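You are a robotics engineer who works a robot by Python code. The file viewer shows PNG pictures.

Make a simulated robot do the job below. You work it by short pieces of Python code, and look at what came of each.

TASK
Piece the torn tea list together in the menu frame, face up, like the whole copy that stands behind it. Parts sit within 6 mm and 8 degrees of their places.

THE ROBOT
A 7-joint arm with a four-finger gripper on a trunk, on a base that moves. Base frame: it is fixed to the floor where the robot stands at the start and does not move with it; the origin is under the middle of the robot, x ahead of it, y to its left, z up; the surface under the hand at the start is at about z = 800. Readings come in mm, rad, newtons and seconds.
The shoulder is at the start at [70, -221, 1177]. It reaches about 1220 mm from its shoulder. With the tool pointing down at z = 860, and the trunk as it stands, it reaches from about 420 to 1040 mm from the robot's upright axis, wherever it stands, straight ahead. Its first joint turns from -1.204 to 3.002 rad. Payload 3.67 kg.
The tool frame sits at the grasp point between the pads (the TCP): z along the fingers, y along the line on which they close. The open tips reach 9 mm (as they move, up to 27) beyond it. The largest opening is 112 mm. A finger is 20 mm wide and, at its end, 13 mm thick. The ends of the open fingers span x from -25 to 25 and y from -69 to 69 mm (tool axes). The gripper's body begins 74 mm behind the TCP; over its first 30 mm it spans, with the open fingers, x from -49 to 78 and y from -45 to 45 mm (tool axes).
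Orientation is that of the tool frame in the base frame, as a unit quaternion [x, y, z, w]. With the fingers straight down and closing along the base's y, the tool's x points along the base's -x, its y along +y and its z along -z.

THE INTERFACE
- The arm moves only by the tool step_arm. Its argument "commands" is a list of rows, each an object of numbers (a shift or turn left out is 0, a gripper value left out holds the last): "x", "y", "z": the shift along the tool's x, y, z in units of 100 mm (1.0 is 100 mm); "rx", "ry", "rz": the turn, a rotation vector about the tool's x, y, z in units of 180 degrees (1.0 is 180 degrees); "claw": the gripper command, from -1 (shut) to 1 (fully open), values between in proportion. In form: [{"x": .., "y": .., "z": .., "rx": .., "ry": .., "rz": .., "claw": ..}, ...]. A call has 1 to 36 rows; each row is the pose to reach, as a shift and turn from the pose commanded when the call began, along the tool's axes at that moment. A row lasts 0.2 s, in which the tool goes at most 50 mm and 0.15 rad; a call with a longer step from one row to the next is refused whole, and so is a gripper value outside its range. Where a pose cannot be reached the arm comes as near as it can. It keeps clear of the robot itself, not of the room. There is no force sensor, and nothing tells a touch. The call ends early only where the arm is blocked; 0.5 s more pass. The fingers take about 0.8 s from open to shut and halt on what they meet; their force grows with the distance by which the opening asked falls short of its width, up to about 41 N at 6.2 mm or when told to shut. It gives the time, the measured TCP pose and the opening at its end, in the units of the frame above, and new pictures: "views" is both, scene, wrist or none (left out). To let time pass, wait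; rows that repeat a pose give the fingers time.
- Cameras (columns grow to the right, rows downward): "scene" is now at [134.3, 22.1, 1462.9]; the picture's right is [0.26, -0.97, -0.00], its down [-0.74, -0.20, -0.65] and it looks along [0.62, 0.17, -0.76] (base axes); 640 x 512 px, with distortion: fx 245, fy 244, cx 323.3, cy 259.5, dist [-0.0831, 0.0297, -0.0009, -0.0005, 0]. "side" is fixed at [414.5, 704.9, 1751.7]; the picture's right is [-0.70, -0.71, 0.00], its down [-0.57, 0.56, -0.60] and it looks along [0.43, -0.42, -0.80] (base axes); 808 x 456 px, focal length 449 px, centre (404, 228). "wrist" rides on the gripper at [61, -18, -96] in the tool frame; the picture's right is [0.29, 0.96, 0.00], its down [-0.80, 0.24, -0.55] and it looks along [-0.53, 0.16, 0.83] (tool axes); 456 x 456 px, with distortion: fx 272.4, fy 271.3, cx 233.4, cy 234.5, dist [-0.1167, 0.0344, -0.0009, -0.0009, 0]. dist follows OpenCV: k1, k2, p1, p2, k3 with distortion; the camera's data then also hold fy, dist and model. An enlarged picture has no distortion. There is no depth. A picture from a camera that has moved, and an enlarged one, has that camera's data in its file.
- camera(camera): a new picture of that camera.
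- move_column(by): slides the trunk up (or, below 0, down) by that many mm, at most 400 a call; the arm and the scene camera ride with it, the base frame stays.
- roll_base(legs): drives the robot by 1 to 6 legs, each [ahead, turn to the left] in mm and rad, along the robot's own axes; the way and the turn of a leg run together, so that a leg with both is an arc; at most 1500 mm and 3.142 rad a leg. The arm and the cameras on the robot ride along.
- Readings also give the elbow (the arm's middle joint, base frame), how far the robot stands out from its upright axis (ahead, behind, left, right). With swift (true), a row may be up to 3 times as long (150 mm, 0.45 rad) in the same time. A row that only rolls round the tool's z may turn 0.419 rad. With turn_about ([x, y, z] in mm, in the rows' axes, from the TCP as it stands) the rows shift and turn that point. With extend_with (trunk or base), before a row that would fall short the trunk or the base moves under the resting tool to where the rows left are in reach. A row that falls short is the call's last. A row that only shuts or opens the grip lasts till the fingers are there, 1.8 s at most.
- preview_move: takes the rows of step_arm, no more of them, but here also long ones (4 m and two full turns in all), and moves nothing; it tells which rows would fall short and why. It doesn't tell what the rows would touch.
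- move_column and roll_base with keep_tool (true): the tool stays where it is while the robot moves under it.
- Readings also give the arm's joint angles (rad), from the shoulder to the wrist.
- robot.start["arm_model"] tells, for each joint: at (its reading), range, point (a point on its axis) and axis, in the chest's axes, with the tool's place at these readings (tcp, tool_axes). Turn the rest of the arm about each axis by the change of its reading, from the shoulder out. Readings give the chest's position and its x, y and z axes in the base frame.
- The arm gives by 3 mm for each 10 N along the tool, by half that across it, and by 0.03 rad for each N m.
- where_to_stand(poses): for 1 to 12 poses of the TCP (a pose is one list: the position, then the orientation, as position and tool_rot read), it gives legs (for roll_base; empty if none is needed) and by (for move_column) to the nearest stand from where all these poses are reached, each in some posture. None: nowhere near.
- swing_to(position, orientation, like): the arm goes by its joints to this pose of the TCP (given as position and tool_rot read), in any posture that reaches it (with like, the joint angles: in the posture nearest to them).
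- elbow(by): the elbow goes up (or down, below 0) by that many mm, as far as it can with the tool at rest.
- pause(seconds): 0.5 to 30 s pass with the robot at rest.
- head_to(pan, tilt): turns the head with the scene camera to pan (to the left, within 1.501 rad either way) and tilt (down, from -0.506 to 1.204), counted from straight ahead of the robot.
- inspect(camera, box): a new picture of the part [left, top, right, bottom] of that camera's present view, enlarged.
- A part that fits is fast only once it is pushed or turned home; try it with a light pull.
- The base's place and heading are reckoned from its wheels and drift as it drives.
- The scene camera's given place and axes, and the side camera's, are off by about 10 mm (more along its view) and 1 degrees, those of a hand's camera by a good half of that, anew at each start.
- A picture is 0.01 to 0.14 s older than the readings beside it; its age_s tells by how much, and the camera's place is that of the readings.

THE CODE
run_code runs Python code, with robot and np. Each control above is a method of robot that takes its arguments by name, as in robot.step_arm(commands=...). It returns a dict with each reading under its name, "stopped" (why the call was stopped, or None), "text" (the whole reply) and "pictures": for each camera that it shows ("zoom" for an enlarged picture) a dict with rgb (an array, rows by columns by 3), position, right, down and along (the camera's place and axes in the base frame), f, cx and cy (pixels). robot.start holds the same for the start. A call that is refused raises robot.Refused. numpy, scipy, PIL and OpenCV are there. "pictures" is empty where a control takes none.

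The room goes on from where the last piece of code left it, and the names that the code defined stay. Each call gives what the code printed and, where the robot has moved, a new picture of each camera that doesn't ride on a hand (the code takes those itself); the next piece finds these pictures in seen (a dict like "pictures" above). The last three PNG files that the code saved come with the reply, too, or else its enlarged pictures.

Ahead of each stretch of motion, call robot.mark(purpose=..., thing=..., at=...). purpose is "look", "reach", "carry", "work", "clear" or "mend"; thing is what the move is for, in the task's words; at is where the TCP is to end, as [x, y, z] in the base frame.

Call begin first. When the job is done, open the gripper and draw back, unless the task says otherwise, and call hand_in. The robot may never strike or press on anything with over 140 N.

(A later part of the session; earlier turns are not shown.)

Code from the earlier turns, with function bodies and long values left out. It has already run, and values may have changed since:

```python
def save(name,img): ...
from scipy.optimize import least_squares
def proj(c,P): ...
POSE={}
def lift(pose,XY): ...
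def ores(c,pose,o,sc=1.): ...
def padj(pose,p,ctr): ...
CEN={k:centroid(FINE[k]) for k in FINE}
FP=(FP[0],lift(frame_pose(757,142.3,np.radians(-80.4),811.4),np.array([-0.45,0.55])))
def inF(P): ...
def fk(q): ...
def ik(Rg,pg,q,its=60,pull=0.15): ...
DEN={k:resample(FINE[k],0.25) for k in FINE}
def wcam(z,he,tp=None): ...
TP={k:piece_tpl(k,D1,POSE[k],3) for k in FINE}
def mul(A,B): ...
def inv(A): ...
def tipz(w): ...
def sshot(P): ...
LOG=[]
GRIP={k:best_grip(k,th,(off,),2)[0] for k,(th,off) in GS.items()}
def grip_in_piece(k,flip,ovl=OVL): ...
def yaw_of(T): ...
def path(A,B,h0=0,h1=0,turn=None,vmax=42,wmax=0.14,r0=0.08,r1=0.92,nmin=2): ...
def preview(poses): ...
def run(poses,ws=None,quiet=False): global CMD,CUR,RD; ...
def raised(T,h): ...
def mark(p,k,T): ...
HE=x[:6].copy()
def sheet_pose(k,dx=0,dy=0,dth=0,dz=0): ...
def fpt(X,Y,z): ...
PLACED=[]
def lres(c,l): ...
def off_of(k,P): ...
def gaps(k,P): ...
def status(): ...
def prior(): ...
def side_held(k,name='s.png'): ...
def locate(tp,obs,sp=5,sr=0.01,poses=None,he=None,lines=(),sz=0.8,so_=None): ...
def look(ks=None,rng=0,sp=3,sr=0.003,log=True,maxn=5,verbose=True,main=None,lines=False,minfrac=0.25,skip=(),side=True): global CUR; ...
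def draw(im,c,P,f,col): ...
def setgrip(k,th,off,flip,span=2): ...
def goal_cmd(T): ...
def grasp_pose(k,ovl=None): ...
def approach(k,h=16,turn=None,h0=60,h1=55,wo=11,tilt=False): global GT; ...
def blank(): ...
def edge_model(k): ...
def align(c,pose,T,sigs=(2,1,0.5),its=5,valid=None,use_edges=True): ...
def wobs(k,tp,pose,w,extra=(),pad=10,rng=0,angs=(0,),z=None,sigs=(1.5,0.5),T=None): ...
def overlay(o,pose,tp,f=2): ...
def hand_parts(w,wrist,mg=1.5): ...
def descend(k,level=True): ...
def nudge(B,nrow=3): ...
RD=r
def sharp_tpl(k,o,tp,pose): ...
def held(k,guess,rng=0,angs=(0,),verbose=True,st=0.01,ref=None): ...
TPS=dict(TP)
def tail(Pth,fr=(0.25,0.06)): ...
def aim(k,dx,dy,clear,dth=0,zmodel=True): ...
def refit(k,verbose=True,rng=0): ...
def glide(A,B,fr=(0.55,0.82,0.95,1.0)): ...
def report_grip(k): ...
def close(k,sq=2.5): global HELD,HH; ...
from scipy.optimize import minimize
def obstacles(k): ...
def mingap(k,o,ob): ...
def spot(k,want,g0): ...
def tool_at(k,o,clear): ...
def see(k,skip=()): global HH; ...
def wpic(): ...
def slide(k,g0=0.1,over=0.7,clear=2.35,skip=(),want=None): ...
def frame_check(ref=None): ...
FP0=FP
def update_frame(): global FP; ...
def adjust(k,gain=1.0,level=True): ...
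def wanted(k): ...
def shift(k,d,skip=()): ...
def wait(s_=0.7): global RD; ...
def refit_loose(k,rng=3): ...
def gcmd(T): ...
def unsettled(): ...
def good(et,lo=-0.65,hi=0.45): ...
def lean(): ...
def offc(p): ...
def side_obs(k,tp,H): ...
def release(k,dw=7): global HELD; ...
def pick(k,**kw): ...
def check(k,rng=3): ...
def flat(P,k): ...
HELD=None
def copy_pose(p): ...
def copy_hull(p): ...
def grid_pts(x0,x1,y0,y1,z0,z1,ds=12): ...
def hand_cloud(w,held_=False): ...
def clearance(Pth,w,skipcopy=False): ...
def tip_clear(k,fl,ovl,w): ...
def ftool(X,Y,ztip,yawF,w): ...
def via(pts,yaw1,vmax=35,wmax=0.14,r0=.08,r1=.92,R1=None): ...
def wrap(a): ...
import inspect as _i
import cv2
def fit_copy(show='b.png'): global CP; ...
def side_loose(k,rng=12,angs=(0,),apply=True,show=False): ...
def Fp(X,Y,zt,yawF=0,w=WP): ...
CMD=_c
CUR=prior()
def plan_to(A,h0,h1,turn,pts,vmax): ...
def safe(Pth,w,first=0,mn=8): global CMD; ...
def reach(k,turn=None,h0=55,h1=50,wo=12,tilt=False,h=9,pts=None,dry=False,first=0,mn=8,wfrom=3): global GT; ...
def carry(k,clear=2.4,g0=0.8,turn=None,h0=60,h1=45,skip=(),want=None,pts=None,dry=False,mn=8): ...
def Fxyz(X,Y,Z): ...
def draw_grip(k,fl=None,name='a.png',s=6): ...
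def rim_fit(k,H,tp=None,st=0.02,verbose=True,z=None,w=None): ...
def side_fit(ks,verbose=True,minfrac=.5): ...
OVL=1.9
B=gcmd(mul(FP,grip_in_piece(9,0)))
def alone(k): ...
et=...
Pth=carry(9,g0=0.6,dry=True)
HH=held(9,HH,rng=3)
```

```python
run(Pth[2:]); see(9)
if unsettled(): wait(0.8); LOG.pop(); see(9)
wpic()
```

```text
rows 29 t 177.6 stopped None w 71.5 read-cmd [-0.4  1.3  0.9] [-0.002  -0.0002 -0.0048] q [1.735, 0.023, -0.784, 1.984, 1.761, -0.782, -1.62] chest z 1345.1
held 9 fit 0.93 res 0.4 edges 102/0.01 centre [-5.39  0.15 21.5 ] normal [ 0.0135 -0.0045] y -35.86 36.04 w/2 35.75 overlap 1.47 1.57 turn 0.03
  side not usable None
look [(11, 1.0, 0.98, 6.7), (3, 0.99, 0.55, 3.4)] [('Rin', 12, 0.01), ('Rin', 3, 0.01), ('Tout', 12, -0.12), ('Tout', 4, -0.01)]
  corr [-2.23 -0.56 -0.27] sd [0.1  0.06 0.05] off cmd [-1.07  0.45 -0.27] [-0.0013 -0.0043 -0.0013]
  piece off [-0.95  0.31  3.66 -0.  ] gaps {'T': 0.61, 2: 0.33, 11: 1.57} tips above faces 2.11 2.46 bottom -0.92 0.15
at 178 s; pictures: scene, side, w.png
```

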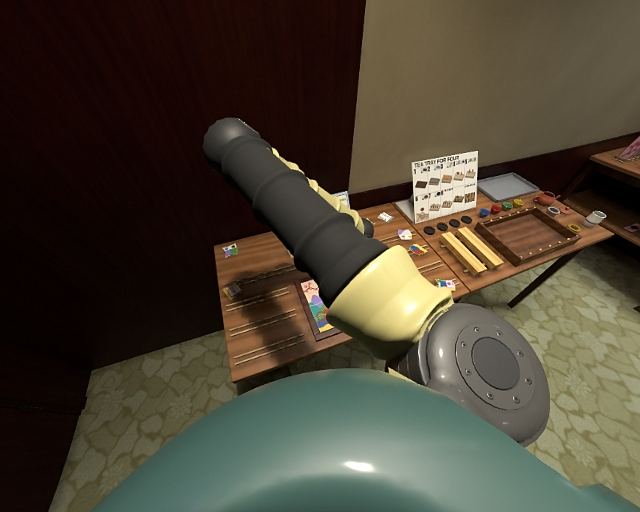

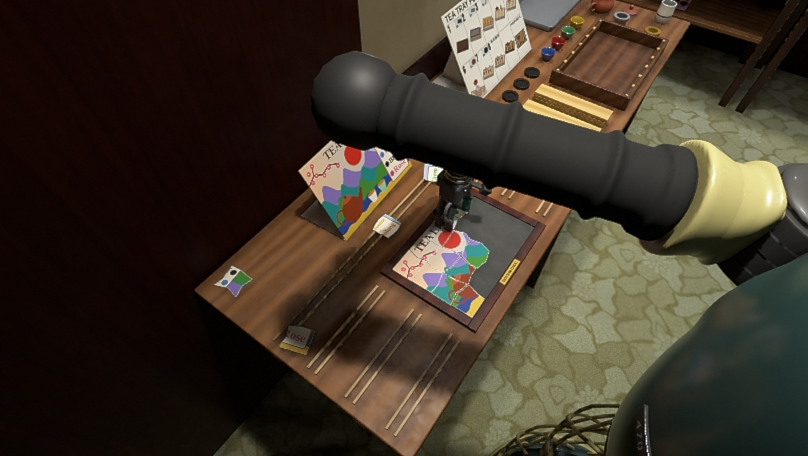

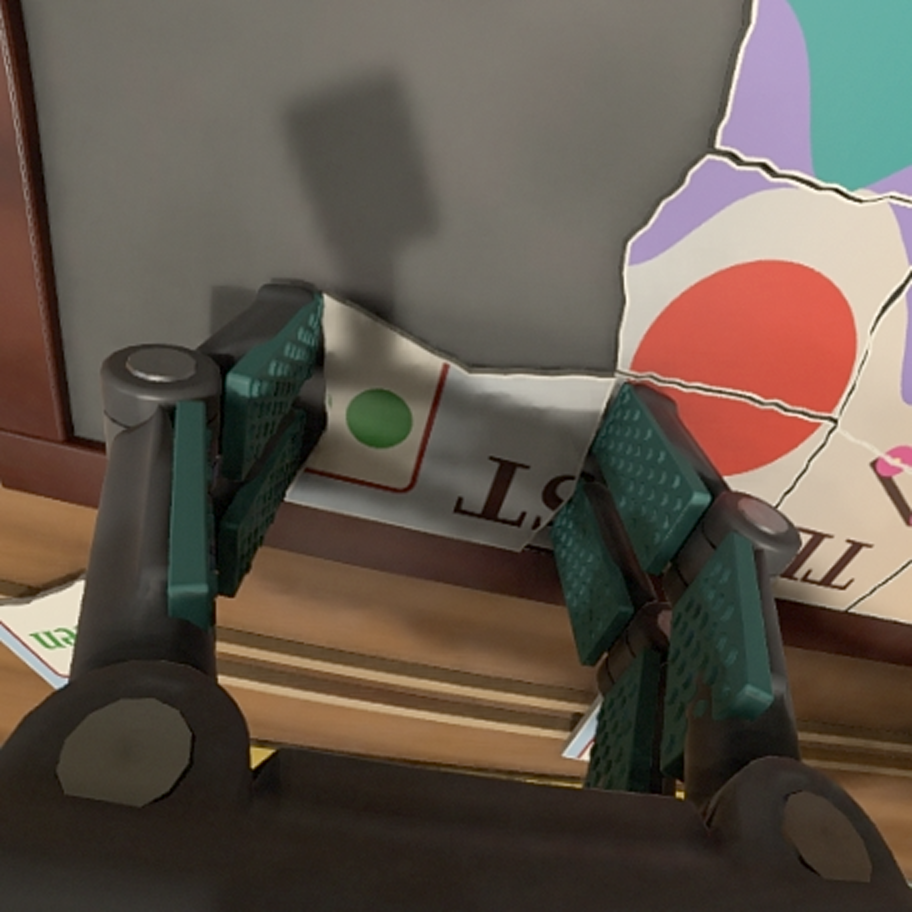

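```python
release(9); P=check(9); print(flat(P,9))
look(rng=3,lines=True,log=False)
OVL=1.8
setgrip(1,89,0,0); print('   tip clear',tip_clear(1,0,OVL,GRIP[1]['w']+12),tip_clear(1,0,OVL,GRIP[1]['w']))
G=grasp_pose(1); print(inF(G[1][None]))
pts1=[Fxyz(30,88,66),Fxyz(-150,150,80),Fxyz(-310,265,80),Fxyz(-398,398,52)]
try: Pth=reach(1,pts=pts1,dry=True)
except Exception as e: print(e)
```

```text
rows 1 t 178.2 stopped None w 77.9 read-cmd [0.1 1.2 0.4] [-0.002  -0.0002 -0.0048] q [1.735, 0.023, -0.784, 1.983, 1.759, -0.784, -1.62] chest z 1345.1
placed 9 fit 0.93 side None off [-0.81  0.62  0.28  0.15] face z 0.17 0.39 gaps {'T': 0.29, 2: 0.54, 11: 1.87}
True
look [(9, 0.93, 1.0, 2.7), (11, 1.0, 0.98, 6.7), (3, 0.98, 0.5, 4.3)] [('Rin', 12, -0.08), ('Tout', 12, -0.17), ('Tout', 6, -0.11)]
  corr [-0.1  -0.04 -0.78] sd [0.07 0.04 0.06] off cmd [-0.77  0.24 -0.78] [-0.0005 -0.0044 -0.0021]
1 th 88.8 off 0 w 60.9 stab 20 cover 25 [-25.  25.] [ 5. 23.] yaw 16 -> -82 rim clearance 71.4 35.3
   tip clear 2.31 0.19
[[-405.2988326   411.5747064    14.86530554]]
[[57, 82, 37, 9], [43, 86, 57, 9], [10, 95, 74, 9], [-29, 107, 80, 9], [-68, 120, 82, 10], [-107, 134, 81, 10], [-145, 149, 80, 11], [-182, 166, 80, 12], [-218, 187, 80, 13], [-252, 210, 81, 13], [-283, 237, 81, 14], [-311, 267, 80, 15], [-336, 300, 78, 16], [-359, 334, 75, 16], [-380, 368, 67, 16], [-398, 399, 52, 16], [-404, 411, 32, 16], [-405, 413, 24, 16], [-405, 413, 20, 16], [-405, 413, 17, 16], [-405, 413, 16, 16], [-405, 413, 15, 16], [-405, 413, 15, 16]]
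  rows 23 clearance {'copy': 53, 'wall': 11, 'card': 682}
at 178 s; pictures: scene, side, w.png
```

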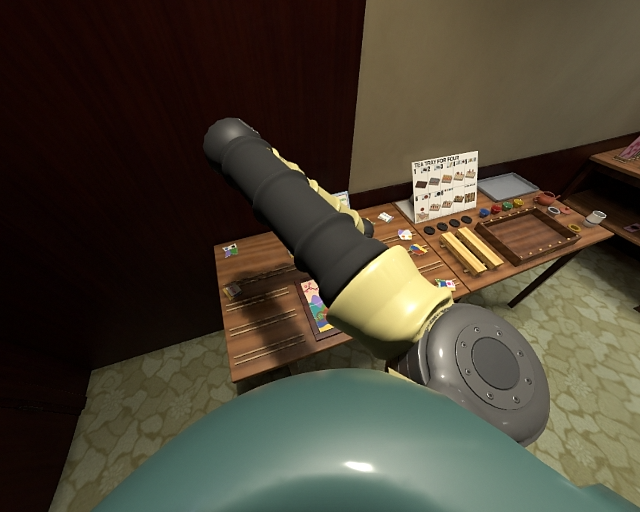

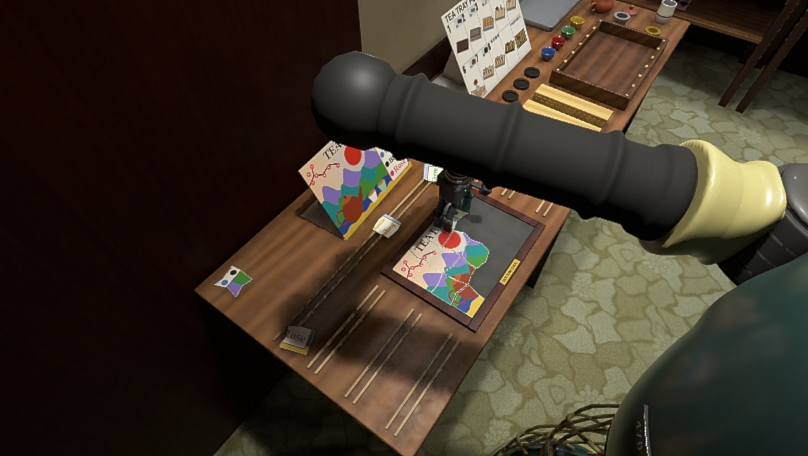

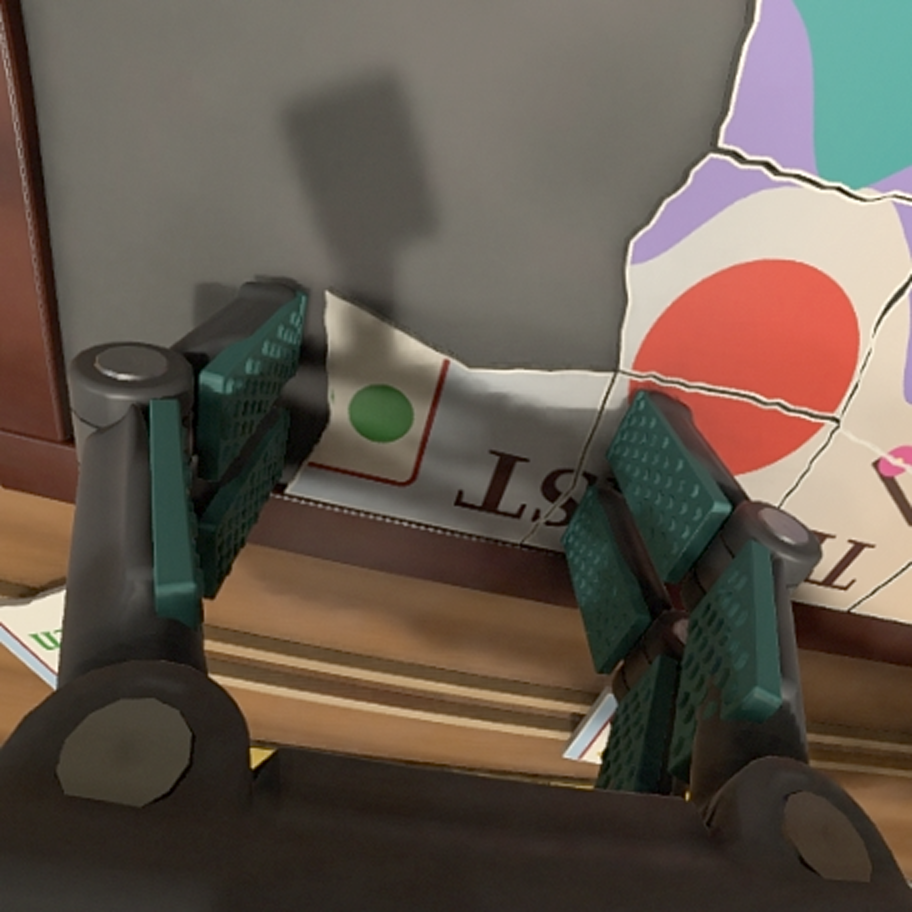

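```python
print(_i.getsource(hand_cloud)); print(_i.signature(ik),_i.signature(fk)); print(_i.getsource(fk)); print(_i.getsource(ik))
toB=lambda X,Y,Z: FP0[0]@np.array([X,Y,Z],float)+FP0[1]
z=sshot(np.array([toB(-470,470,-12),toB(-250,500,-12),toB(-400,380,-12),toB(-400,490,60)])); I=np.ascontiguousarray(np.clip((z['rgb']/255.)**.5*255,0,255).astype(np.uint8))
for X in range(-500,-200,20):
    for Y,col in((482,(0,255,0)),(460,(255,0,0))):
        u=proj(z,toB(X,Y,-12.1)[None])[0]; cv2.circle(I,(int(u[0]),int(u[1])),2,col,-1)
save('a.png',I); print('elbow',inF(np.array(RD['elbow'])[None]))
```

```text
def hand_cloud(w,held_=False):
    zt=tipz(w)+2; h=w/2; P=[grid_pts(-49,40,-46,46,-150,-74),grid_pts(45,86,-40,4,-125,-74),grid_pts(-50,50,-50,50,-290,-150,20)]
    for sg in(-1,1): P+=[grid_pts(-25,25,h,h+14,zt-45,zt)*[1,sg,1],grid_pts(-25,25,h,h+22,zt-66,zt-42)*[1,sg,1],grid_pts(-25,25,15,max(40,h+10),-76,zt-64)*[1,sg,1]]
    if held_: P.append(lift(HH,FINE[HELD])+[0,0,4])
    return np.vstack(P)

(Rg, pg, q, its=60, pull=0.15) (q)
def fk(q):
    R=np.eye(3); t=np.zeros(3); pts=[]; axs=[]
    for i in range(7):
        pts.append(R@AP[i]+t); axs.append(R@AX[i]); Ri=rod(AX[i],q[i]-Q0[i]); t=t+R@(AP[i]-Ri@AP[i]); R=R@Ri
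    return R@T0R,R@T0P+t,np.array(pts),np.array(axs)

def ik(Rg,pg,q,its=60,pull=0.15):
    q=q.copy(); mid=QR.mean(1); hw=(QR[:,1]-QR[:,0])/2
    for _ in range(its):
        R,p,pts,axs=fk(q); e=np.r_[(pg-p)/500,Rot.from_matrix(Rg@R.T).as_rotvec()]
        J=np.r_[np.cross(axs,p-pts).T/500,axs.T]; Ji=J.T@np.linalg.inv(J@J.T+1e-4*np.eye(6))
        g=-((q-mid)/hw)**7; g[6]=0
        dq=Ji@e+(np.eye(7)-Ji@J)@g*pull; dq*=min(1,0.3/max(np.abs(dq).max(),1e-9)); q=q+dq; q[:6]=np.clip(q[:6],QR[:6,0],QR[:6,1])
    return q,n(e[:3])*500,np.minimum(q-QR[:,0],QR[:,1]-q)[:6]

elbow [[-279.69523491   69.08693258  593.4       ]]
at 178 s; pictures: a.png
```

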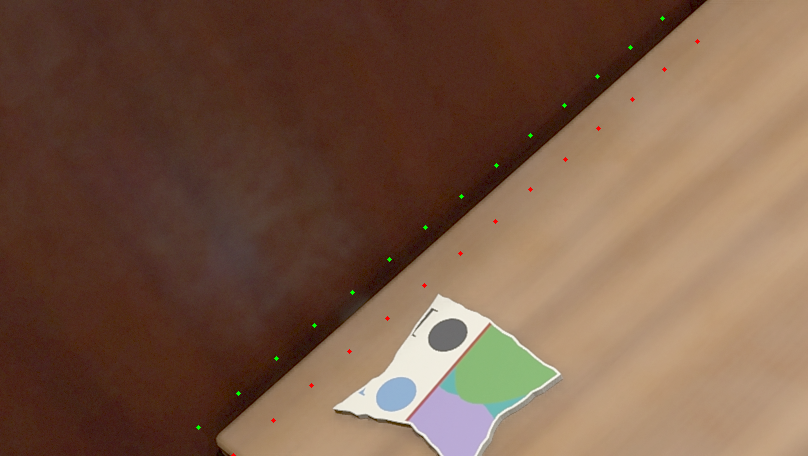

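```python
et=reach(1,pts=pts1)
wait(0.8); LOG.pop(); look(main=1,rng=3,maxn=3,minfrac=.45); et=report_grip(1); print(lean())
alone(1)
if good(et,hi=0.3): close(1)
else: wpic()
```

```text
rows 23 clearance {'copy': 53, 'wall': 11, 'card': 682}
rows 23 t 183.0 stopped None w 73.2 read-cmd [ 0.   0.5 -0. ] [ 0.0042 -0.0014 -0.0017] q [1.593, -0.175, -0.559, 0.867, 0.761, -0.887, -0.11] chest z 1348.0
look [(1, 0.91, 1.0, 2.0)] []
  corr [-0.9   0.5   0.12] sd [0.1  0.09 0.16] off cmd [-0.6   0.08  0.12] [ 0.0021 -0.0016 -0.0012]
  to grip, tool axes [0.54 0.28 0.27] rot [-0.002   0.0037  0.0012]
look [(1, 0.91, 1.0, 2.1)] []
  corr [0.12 0.11 0.14] sd [0.1  0.09 0.16] off cmd [-0.49  0.19  0.14] [ 0.0019 -0.0016 -0.001 ]
  to grip, tool axes [0.68 0.21 0.28] rot [-0.0019  0.0038  0.001 ]
('lean', array([ 0.0004, -0.0001]), 'chest', [142.9, 337.0, 1348.0])
piece alone [-0.039 -0.014  0.107 -0.003  0.002 -0.   ] in hand [ 0.82 -0.61 23.08] [-0.0073  0.003 ] overlap 1.62
  before [ 0.78 -0.61 23.19] [-0.0041  0.0007]
rows 1 t 184.4 stopped None w 60.8 read-cmd [ 0.4  0.5 -0.5] [ 0.002   0.0003 -0.0017] q [1.592, -0.175, -0.56, 0.864, 0.761, -0.888, -0.11] chest z 1348.0
held 1 fit 0.92 res 0.6 edges 108/0.07 centre [ 0.76 -0.6  22.72] normal [-0.0036 -0.0004] y -30.33 30.69 w/2 30.4 overlap 1.96 2.1 turn 0.79
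at 184 s; pictures: scene, side, tips.png
```

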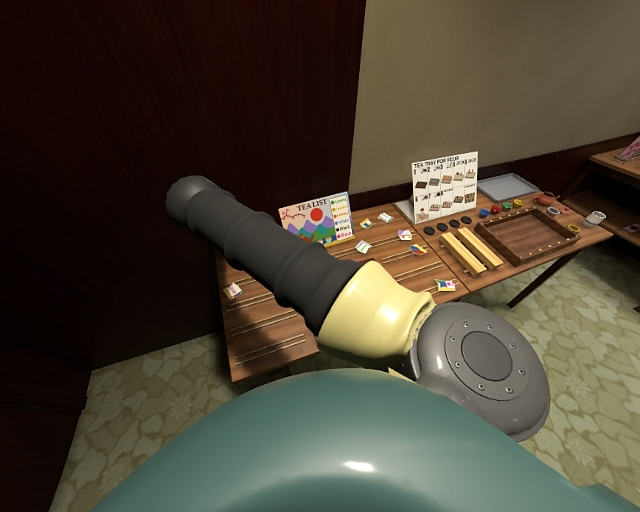

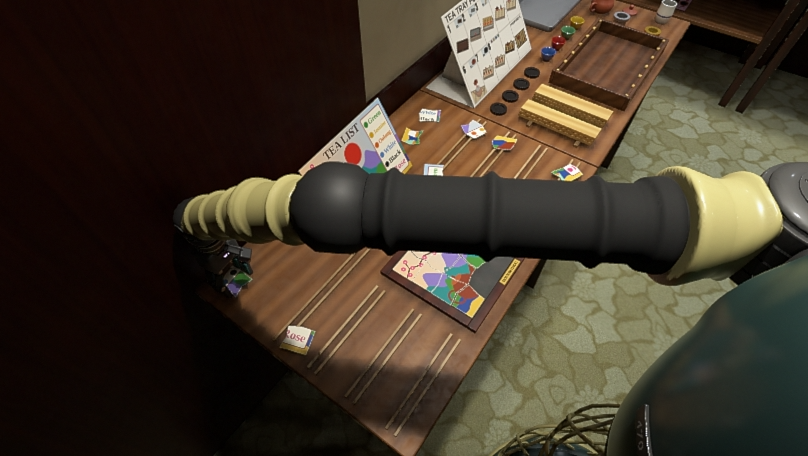

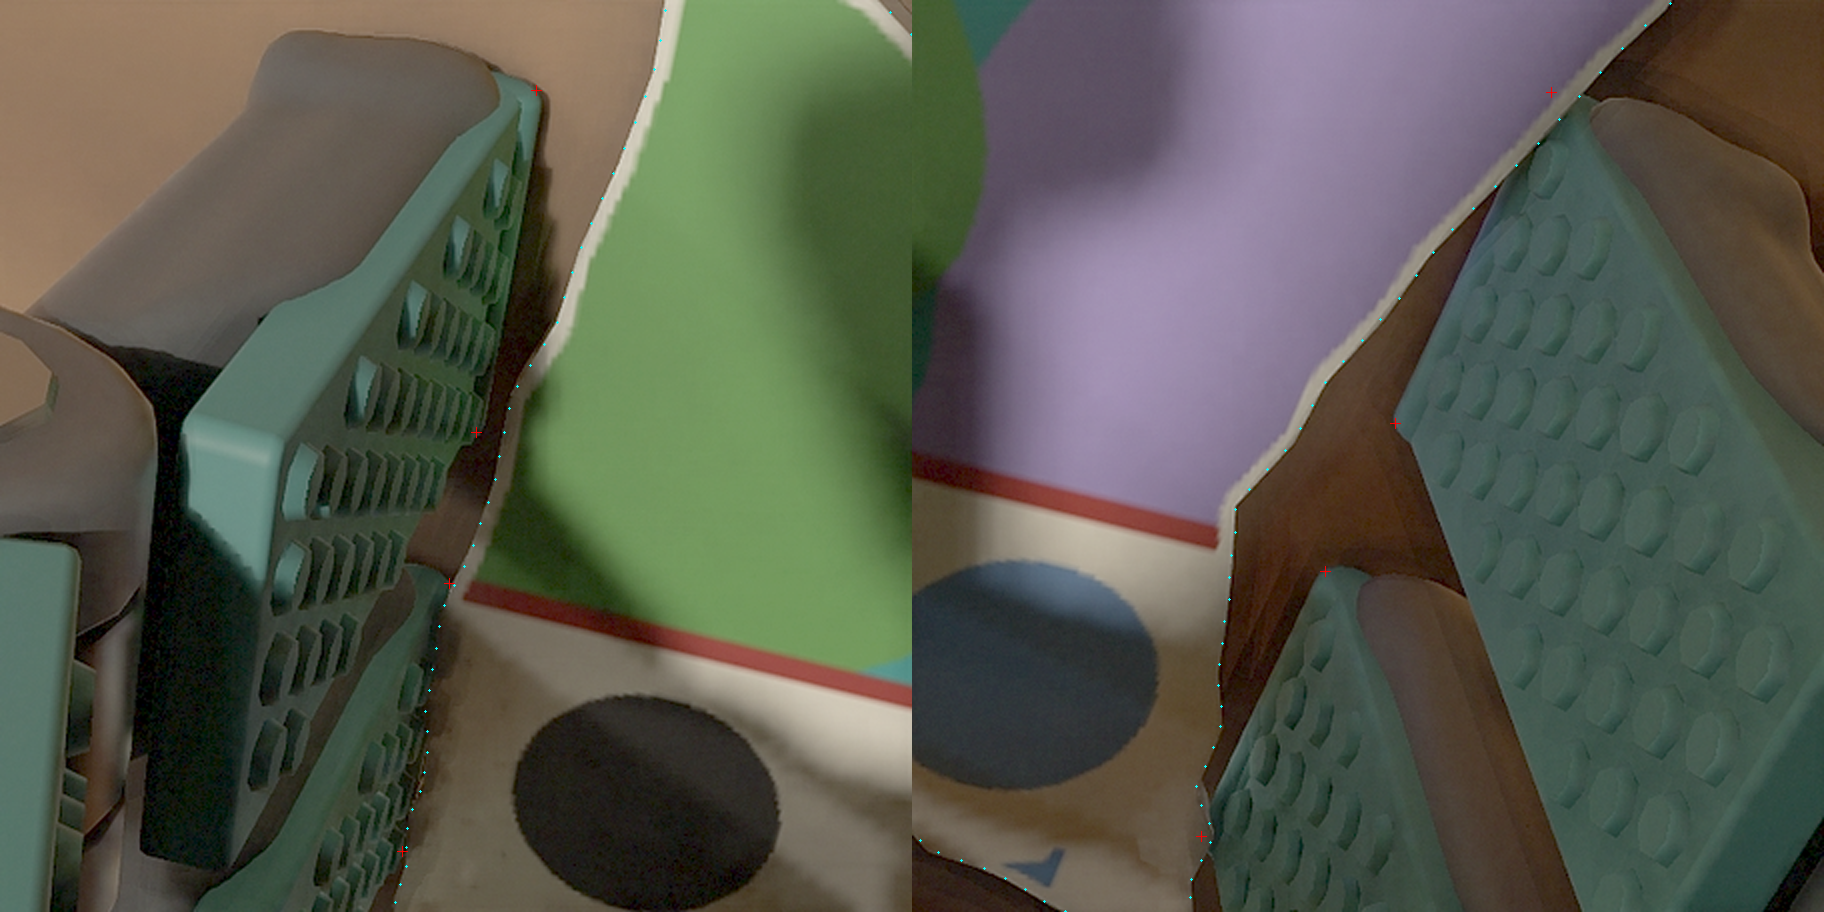

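```python
pts1b=[Fxyz(-398,396,52),Fxyz(-315,255,76),Fxyz(-130,90,78),Fxyz(45,-17,58)]
Pth=carry(1,g0=0.6,want=np.array([-1.6,0.4]),pts=pts1b,dry=True)
o=carry(1,g0=0.6,want=np.array([-1.6,0.4]),pts=pts1b); wpic()
```

```text
target [-1.07  0.27 -0.02] gap 0.6
[[-405, 411, 23, 16], [-401, 403, 45, 16], [-386, 375, 64, 16], [-368, 340, 72, 14], [-348, 306, 75, 9], [-326, 273, 76, 3], [-303, 241, 76, -4], [-279, 213, 77, -12], [-256, 189, 77, -20], [-232, 167, 78, -28], [-207, 147, 78, -36], [-182, 127, 78, -44], [-154, 108, 78, -52], [-124, 88, 78, -60], [-91, 66, 77, -68], [-57, 46, 76, -74], [-22, 25, 74, -79], [12, 5, 69, -81], [43, -14, 60, -81], [59, -25, 46, -81], [63, -29, 40, -81], [63, -29, 36, -81], [63, -29, 34, -81], [63, -29, 32, -81], [63, -29, 31, -81], [63, -29, 31, -81]]
  rows 26 clearance {'copy': 72, 'wall': 12, 'card': 714}
  target [-1.07  0.27 -0.02] gap 0.6
  rows 26 clearance {'copy': 72, 'wall': 12, 'card': 714}
rows 26 t 189.7 stopped None w 60.5 read-cmd [ 0.2 -0.3 -1.1] [-0.0041 -0.0018  0.0014] q [1.911, 0.276, -0.595, 2.192, 2.032, -0.527, -0.593] chest z 1347.5
held 1 fit 0.91 res 0.7 edges 110/0.07 centre [ 0.91 -0.63 22.58] normal [-0.0027 -0.0039] y -30.35 30.55 w/2 30.25 overlap 2.05 2.37 turn -0.09
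  side 0.99 0.37 res 3.7 moved [-0.02  0.   -0.  ]
look [(6, 0.96, 0.8, 3.3), (11, 0.99, 0.99, 5.4), (9, 0.98, 0.64, 1.4), (12, 0.97, 0.35, 2.5)] [('Rin', 12, -0.03), ('Rout', 10, -0.06), ('Rin', 4, -0.04), ('Rout', 5, -0.17), ('Tout', 6, -0.22), ('Bin', 4, 0.04), ('Bout', 11, 0.23), ('Bout', 4, 0.22)]
  corr [ 0.84 -0.47 -1.39] sd [0.03 0.04 0.03] off cmd [-0.14  0.2  -1.39] [-0.0029 -0.001   0.0027]
  piece off [-0.96  1.28  3.29  0.22] gaps {11: 0.77, 6: 0.36} tips above faces 1.01 1.22 bottom -0.83 -0.55
held 1 fit 0.91 res 0.6 edges 110/0.07 centre [ 0.91 -0.63 22.59] normal [-0.0025 -0.0043] y -30.35 30.55 w/2 30.25 overlap 2.02 2.36 turn -0.01
  side 0.99 0.37 res 3.5 moved [-0.01  0.   -0.  ]
look [(6, 0.96, 0.81, 3.4), (11, 0.99, 0.99, 5.2), (9, 0.98, 0.64, 1.4), (12, 0.97, 0.35, 2.4)] [('Rin', 12, -0.03), ('Rout', 10, -0.06), ('Rin', 4, -0.02), ('Rout', 5, -0.18), ('Tout', 6, -0.23), ('Bin', 4, 0.05), ('Bout', 11, 0.21), ('Bout', 4, 0.21)]
  corr [ 0.09  0.13 -1.22] sd [0.03 0.04 0.03] off cmd [-0.05  0.33 -1.22] [-0.0028 -0.0014  0.0029]
  piece off [-1.06  1.4   3.45  0.24] gaps {11: 0.62, 6: 0.21} tips above faces 1.19 1.38 bottom -0.7 -0.36
at 191 s; pictures: scene, side, w.png
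```

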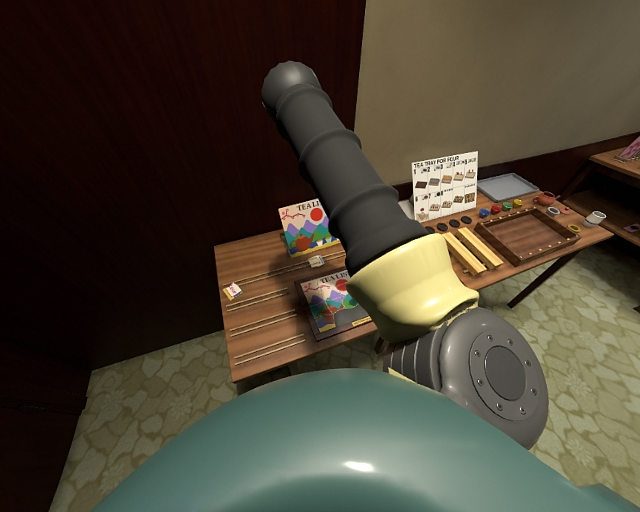

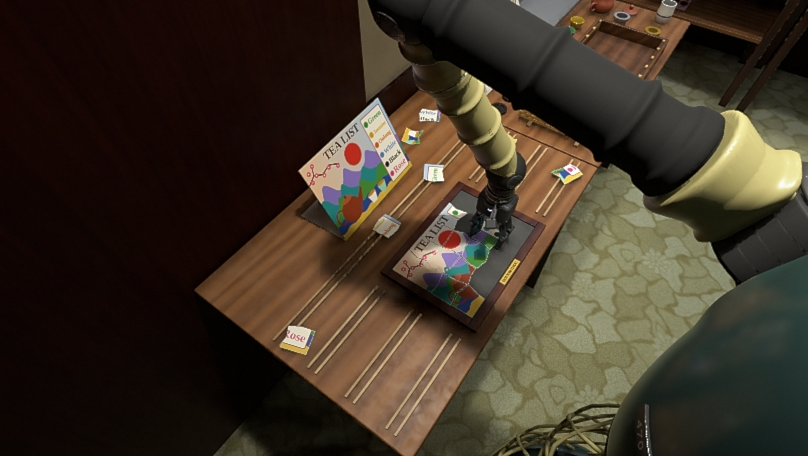

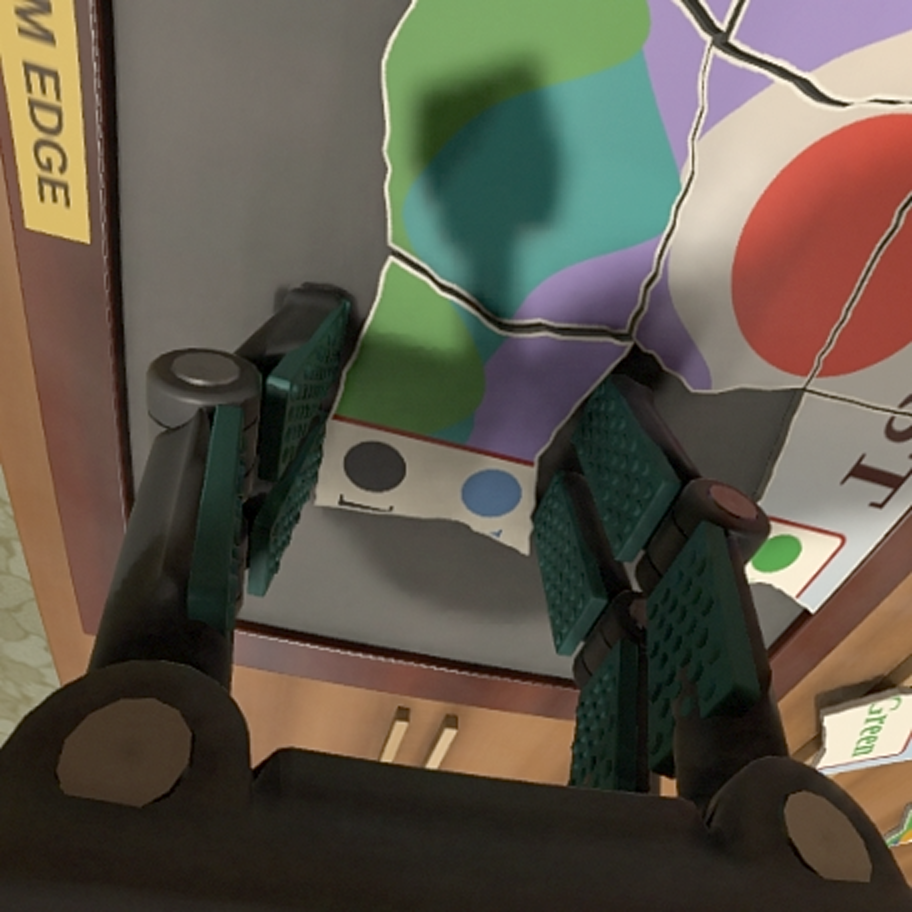

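```python
g=shift(1,[0.0,-1.0,-2.0])
o_=off_of(1,mul(CUR,HH))
if min(g.values())>-0.2 and -0.3<o_[1]<0.9:
    release(1,dw=5); P=check(1); print(flat(P,1))
else: wpic()
```

```text
rows 3 t 191.2 stopped None w 60.5 read-cmd [ 0.3 -0.2 -1.8] [-0.0041 -0.0018  0.0014] q [1.904, 0.276, -0.595, 2.192, 2.039, -0.532, -0.599] chest z 1347.5
held 1 fit 0.91 res 0.6 edges 110/0.07 centre [ 0.9  -0.63 22.6 ] normal [-0.0023 -0.0045] y -30.35 30.55 w/2 30.25 overlap 2.01 2.36 turn -0.0
  side 0.99 0.36 res 3.5 moved [ 0.02 -0.03  0.02]
look [(6, 0.96, 0.8, 2.8), (11, 0.99, 0.99, 5.8), (9, 0.98, 0.63, 2.1)] [('Rin', 12, -0.01), ('Rout', 11, -0.03), ('Rin', 3, 0.02), ('Rout', 5, -0.09), ('Tout', 6, -0.09), ('Bin', 3, -0.03), ('Bout', 10, 0.11), ('Bout', 4, 0.11)]
  corr [-0.31 -0.05 -1.78] sd [0.04 0.04 0.04] off cmd [-0.35  0.27 -1.78] [-0.003  -0.0024  0.0035]
  piece off [-1.05  0.11  0.89  0.28] gaps {11: 1.83, 6: 0.44} tips above faces -1.41 -1.14 bottom -3.31 -2.87
rows 1 t 191.8 stopped None w 65.1 read-cmd [ 0.4  0.6 -0.7] [-0.0013 -0.0015  0.0014] q [1.906, 0.276, -0.595, 2.194, 2.039, -0.532, -0.6] chest z 1347.5
placed 1 fit 0.98 side 0.99 off [-1.16 -0.21  0.13  0.44] face z -0.01 0.26 gaps {11: 2.14, 6: 0.12}
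True
at 192 s; pictures: scene, side, w.png
```

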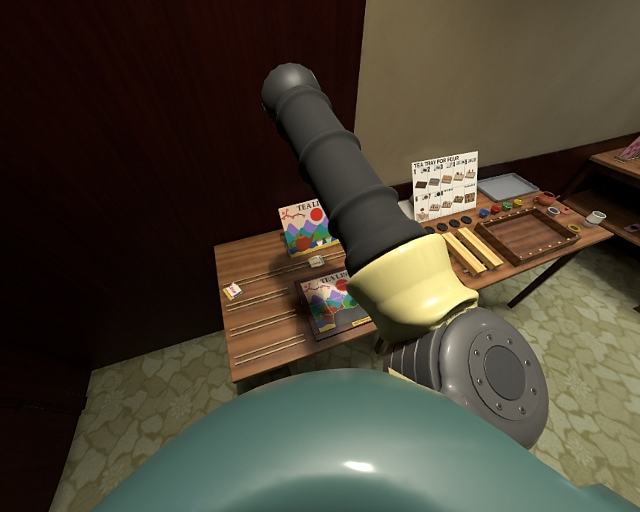

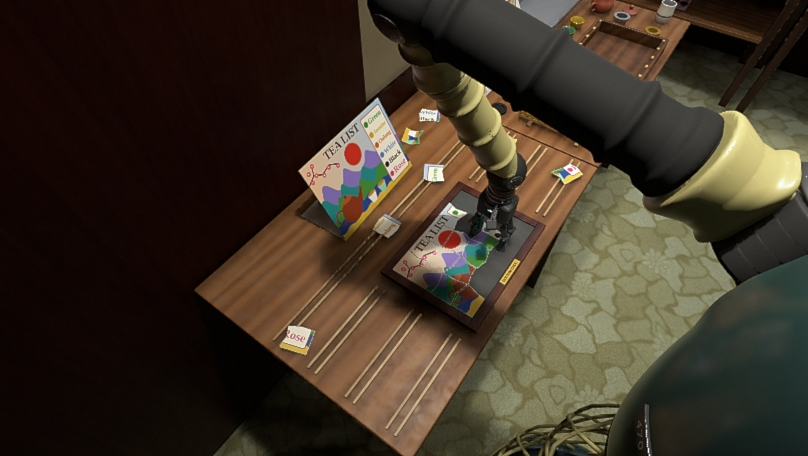

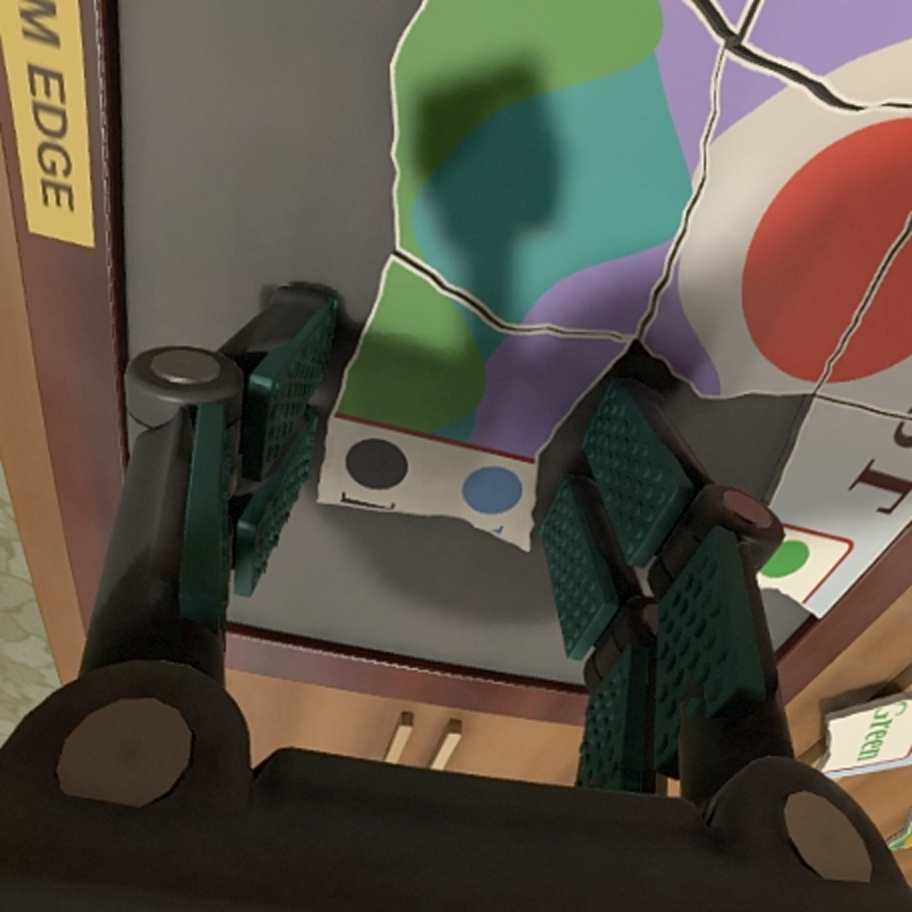

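```python
def room(k,hyp={}):
    sv={q:POSE[q] for q in hyp}; added=[q for q in hyp if q not in PLACED]
    try:
        for q,o in hyp.items(): POSE[q]=sheet_pose(q,o[0],o[1],np.radians(o[2]))
        PLACED.extend(added); ob=obstacles(k)
        r=min((minimize(lambda o:-min(mingap(k,o,ob),1.5)+0.002*(o[:2]@o[:2])+.01*o[2]**2,s_,method='Nelder-Mead',options=dict(xatol=.02,fatol=.002,initial_simplex=np.array(s_)+np.vstack([np.zeros(3),np.eye(3)*[1,1,.5]]))) for s_ in([0,0,0.],[1,-.5,0.])),key=lambda r:r.fun)
        return r.x.round(2),round(mingap(k,r.x,ob),2)
    finally:
        for q in added: PLACED.remove(q)
        POSE.update(sv)
print('14',room(14)); print('18',room(18,{19:(0,0,0),5:(.4,-.3,0)}))
print('18, 1 higher',room(18,{1:(-1.1,.6,.3),19:(0,0,0),5:(.4,-.3,0)}),'14',room(14,{1:(-1.1,.6,.3)}))
print('16',room(16),'19',room(19,{16:(.5,.3,0)}))
for off in (-3,0,3,5):
  for fl in(0,1):
    setgrip(5,90,off,fl); print('   tip clear',tip_clear(5,fl,1.7,GRIP[5]['w']+12),tip_clear(5,fl,1.7,GRIP[5]['w']))
blank()
```

```text
14 (array([-0.06,  0.63,  0.9 ]), np.float64(0.65))
18 (array([ 0.5 , -0.34, -0.03]), np.float64(0.55))
18, 1 higher (array([ 0.41, -0.2 , -0.12]), np.float64(0.59)) 14 (array([-0.25,  0.91,  1.05]), np.float64(0.42))
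16 (array([ 1.15, -0.17,  0.  ]), np.float64(0.89)) 19 (array([ 1.23, -0.5 , -0.1 ]), np.float64(0.66))
5 th 90.0 off -3 w 57.1 stab 20 cover 22 [ 5. 22.] [-25.  25.] yaw -149 -> -80 rim clearance 8.3 -15.3
   tip clear 2.25 0.68
5 th 90.0 off -3 w 57.1 stab 20 cover 22 [ 5. 22.] [-25.  25.] yaw 31 -> 100 rim clearance 8.3 -15.3
   tip clear 2.25 0.68
5 th 90.0 off 0 w 57.1 stab 31 cover 25 [-6. 19.] [-25.  25.] yaw -149 -> -80 rim clearance 5.3 -15.3
   tip clear 1.88 0.3
5 th 90.0 off 0 w 57.1 stab 31 cover 25 [-6. 19.] [-25.  25.] yaw 31 -> 100 rim clearance 5.3 -15.3
   tip clear 1.88 0.3
5 th 90.0 off 3 w 57.0 stab 34 cover 22 [-9. 16.] [-25.  25.] yaw -149 -> -80 rim clearance 2.3 -15.3
   tip clear 1.5 -0.07
5 th 90.0 off 3 w 57.0 stab 34 cover 22 [-9. 16.] [-25.  25.] yaw 31 -> 100 rim clearance 2.3 -15.3
   tip clear 1.5 -0.07
5 th 89.8 off 5 w 56.9 stab 35 cover 20 [-11.  14.] [-25.  24.] yaw -150 -> -81 rim clearance 0.1 -15.4
   tip clear 1.27 -0.3
5 th 89.8 off 5 w 56.9 stab 35 cover 20 [-11.  14.] [-25.  24.] yaw 30 -> 99 rim clearance 0.1 -15.4
   tip clear 1.27 -0.3
at 192 s; pictures: x.png
```

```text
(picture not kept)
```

```python
def plan_to(A,h0,h1,turn,pts,vmax):
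    global CMD
    c0=CMD; pre=[]
    try:
        if UP0: CMD=raised(CMD,UP0); pre=[CMD]
        if pts is None: return pre+path(CMD,A,h0,h1,turn=turn,vmax=vmax,wmax=0.14)
        dy=wrap(yaw_of(A)-yaw_of(CMD))
        if turn is not None and np.sign(dy)!=turn: dy+=turn*2*np.pi
        return pre+via(list(pts)+[A[1]],dy,vmax=vmax,R1=A[0])
    finally: CMD=c0
UP0=5; OVL=1.75
look(rng=3,lines=True,log=False)
setgrip(5,90,0,0)
Pth=reach(5,tilt=True,dry=True,h0=50,h1=70)
B=gcmd(mul(FP,grip_in_piece(5,0)))
t=preview(Pth[2::4]+[Pth[-1]]+path(Pth[-1],B,60,45)[::3]+[B]); print(t)
if 'every row' in t:
    et=reach(5,tilt=True,h0=50,h1=70); UP0=0
    wait(0.8); LOG.pop(); look(main=5,rng=3,maxn=3,minfrac=.45); et=report_grip(5); print(lean())
    alone(5)
    if good(et,hi=0.35): close(5)
    else: wpic()
```

```text
look [(6, 0.96, 0.89, 3.1), (1, 0.98, 1.0, 2.2), (11, 0.99, 0.99, 5.5), (9, 0.98, 0.59, 1.7)] [('Rin', 12, -0.02), ('Rout', 10, 0.01), ('Rin', 5, -0.0), ('Rout', 7, -0.09), ('Tout', 5, -0.01), ('Bin', 2, -0.04), ('Bout', 9, 0.1)]
  corr [-0.08 -0.02 -1.15] sd [0.03 0.03 0.04] off cmd [-1.01  0.28 -1.15] [-0.0031 -0.0022  0.003 ]
5 th 90.0 off 0 w 57.1 stab 31 cover 25 [-6. 19.] [-25.  25.] yaw -149 -> -80 rim clearance 5.3 -15.3
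[[63, -30, 34, -81], [59, -28, 41, -81], [39, -20, 52, -82], [4, -5, 61, -86], [-33, 10, 67, -91], [-70, 26, 71, -97], [-108, 42, 74, -103], [-146, 58, 76, -109], [-183, 73, 77, -116], [-221, 89, 77, -122], [-259, 105, 75, -128], [-296, 121, 73, -134], [-334, 136, 69, -140], [-371, 152, 62, -145], [-405, 166, 51, -149], [-423, 174, 37, -149], [-425, 174, 29, -149], [-425, 175, 25, -149], [-425, 175, 22, -149], [-425, 176, 21, -149], [-425, 176, 20, -149], [-425, 176, 20, -149]]
  rows 22 clearance {'copy': 112, 'wall': 233, 'card': 944}
every row is in reach
  rows 22 clearance {'copy': 112, 'wall': 233, 'card': 944}
rows 22 t 196.4 stopped None w 69.1 read-cmd [ 1.   0.7 -0. ] [ 0.0038 -0.0014 -0.0022] q [1.951, -0.051, 0.089, 1.696, 2.382, 0.182, 0.843] chest z 1346.7
look [(5, 0.92, 1.0, 1.7)] []
  corr [ 2.84  0.75 -0.03] sd [0.09 0.09 0.18] off cmd [ 0.3   1.23 -0.03] [-0.0004  0.0033 -0.004 ]
  to grip, tool axes [-1.81  0.14 -0.09] rot [ 0.0013 -0.0041  0.004 ]
look [(5, 0.93, 1.0, 1.6)] []
  corr [-0.01 -0.07  0.1 ] sd [0.09 0.09 0.18] off cmd [0.29 1.16 0.1 ] [-0.0005  0.0032 -0.0041]
  to grip, tool axes [-1.79  0.07  0.04] rot [ 0.0014 -0.004   0.0041]
('lean', array([ 0.0003, -0.0001]), 'chest', [142.7, 338.2, 1346.7])
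piece alone [ 0.019  0.046  0.152  0.    -0.005  0.001] in hand [-1.63 -0.7  23.37] [-0.0088 -0.0022] overlap 1.86
  before [-1.69 -0.68 23.51] [-0.0044 -0.0003]
rows 1 t 197.9 stopped None w 56.6 read-cmd [-1.   1.   0.6] [ 0.0038 -0.0014 -0.0022] q [1.951, -0.052, 0.087, 1.698, 2.384, 0.18, 0.845] chest z 1346.7
held 5 fit 0.94 res 3.5 edges 111/0.07 centre [-1.48 -0.59 23.1 ] normal [-0.0307  0.0186] y -28.31 28.73 w/2 28.3 overlap 2.04 1.53 turn 0.1
at 198 s; pictures: scene, side, tips.png
```

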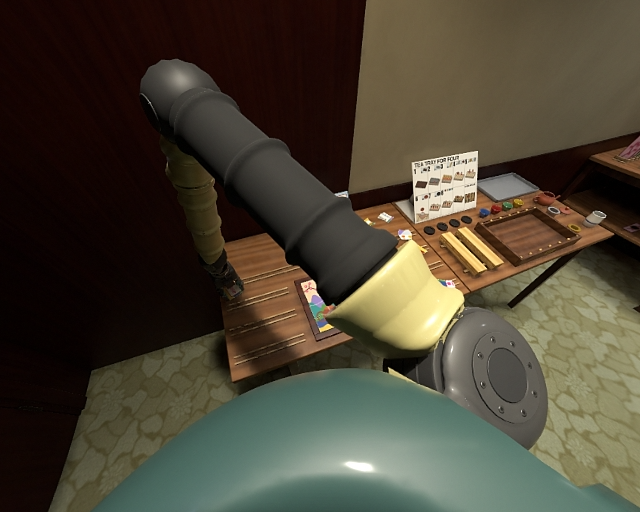

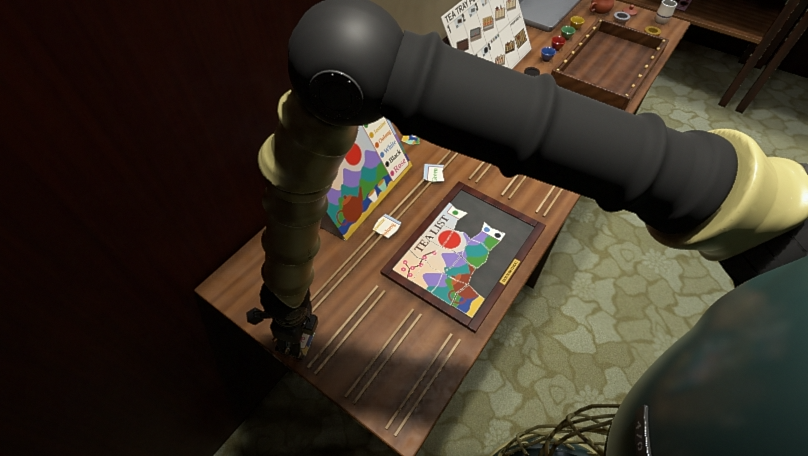

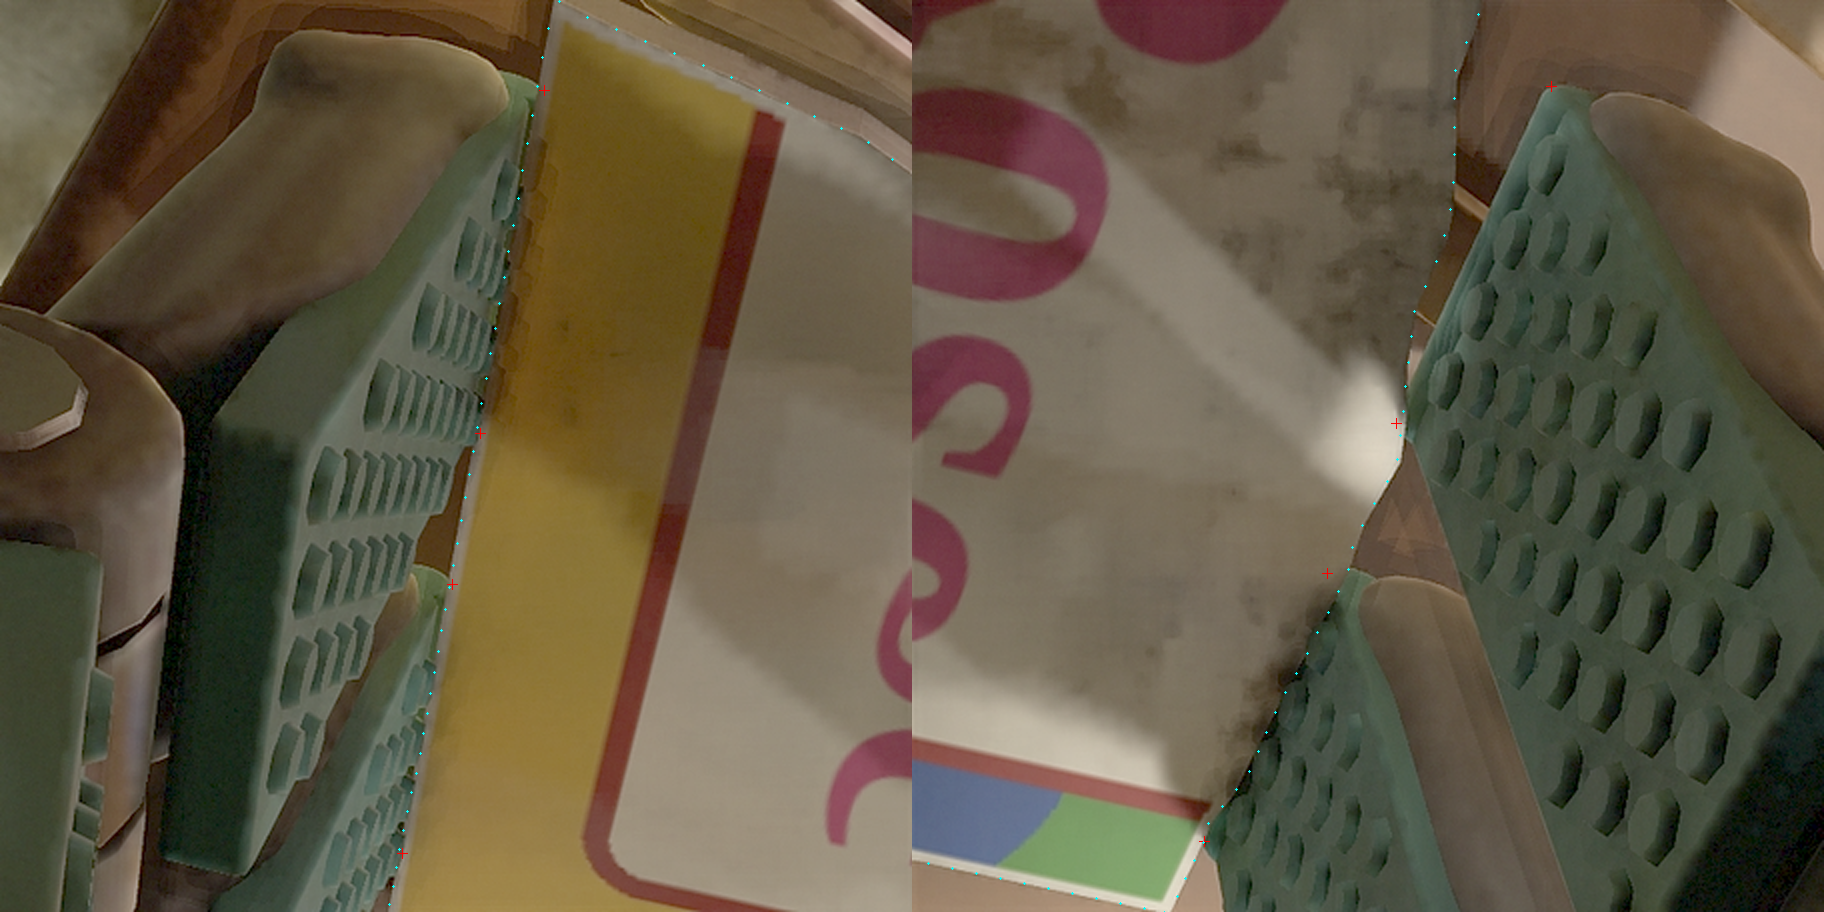

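```python
TP[5]=TPS[5]; HH=held(5,HH,st=0.03)
def overlaps():
    w=RD['width']; p=lift(HH,DEN[HELD]); zt=tipz(w); out=[]
    for sg in(-1,1):
        for lo,hi in((-25,-5),(5,25)):
            m=(p[:,0]>lo)&(p[:,0]<hi)&(p[:,1]*sg>0); q=p[m]; gap=w/2-q[:,1]*sg; c=q[gap<gap.min()+0.4]
            out.append((sg,lo,round(gap.min(),2),round(zt-c[:,2].max(),2),round(zt-c[:,2].min(),2)))
    print('  finger (side,x): gap, overlap range',[tuple(float(x) for x in o) for o in out])
overlaps()
update_frame(); side_fit([2,11,6,9,1])
Pth=carry(5,clear=3.5,g0=0.6,want=np.array([1.,-0.7]),dry=True); blank()
```

```text
held 5 fit 0.94 res 0.5 edges 113/0.07 centre [-1.33 -0.6  22.86] normal [-0.0354  0.0198] y -28.34 28.72 w/2 28.3 overlap 3.9 1.71 turn -0.09
  finger (side,x): gap, overlap range [(-1.0, -25.0, 0.01, 2.14, 2.84), (-1.0, 5.0, -0.04, 3.2, 3.9), (1.0, -25.0, -0.42, 1.2, 1.71), (1.0, 5.0, 0.11, 2.08, 2.13)]
  frame shift [-0.57  0.25] turn -0.013 edges 7
  side 2 [-0.55  0.17  0.17] -> [-0.64  0.15  0.14] res 1.8 fit 1.0 frac 1.0
  side 11 [-0.39  0.18  0.47] -> [-0.39  0.18  0.47] res 2.8 fit 1.0 frac 1.0
  side 6 [-0.93  0.16 -0.35] -> [-0.92  0.16 -0.34] res 4.3 fit 1.0 frac 1.0
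  side 9 [-0.82  0.64  0.16] -> [-0.85  0.74  0.22] res 2.0 fit 0.97 frac 1.0
  side 1 [-1.16 -0.19  0.45] -> [-1.04 -0.22  0.52] res 3.6 fit 0.99 frac 1.0
  target [ 0.68 -0.4  -0.02] gap 0.6
[[-422, 174, 27, -149], [-405, 166, 39, -149], [-373, 152, 49, -146], [-339, 136, 55, -142], [-305, 120, 60, -138], [-270, 104, 64, -133], [-236, 88, 66, -128], [-201, 72, 68, -123], [-167, 56, 70, -118], [-132, 40, 71, -113], [-98, 24, 71, -108], [-63, 7, 71, -103], [-29, -9, 70, -98], [6, -25, 69, -93], [40, -41, 66, -88], [75, -57, 62, -84], [107, -72, 56, -81], [126, -81, 48, -81], [130, -82, 42, -81], [130, -82, 38, -81], [130, -82, 35, -81], [130, -82, 34, -81], [130, -82, 33, -81], [130, -82, 33, -81]]
  rows 24 clearance {'copy': 115, 'wall': 234, 'card': 938}
at 198 s; pictures: scene, side, x.png
```

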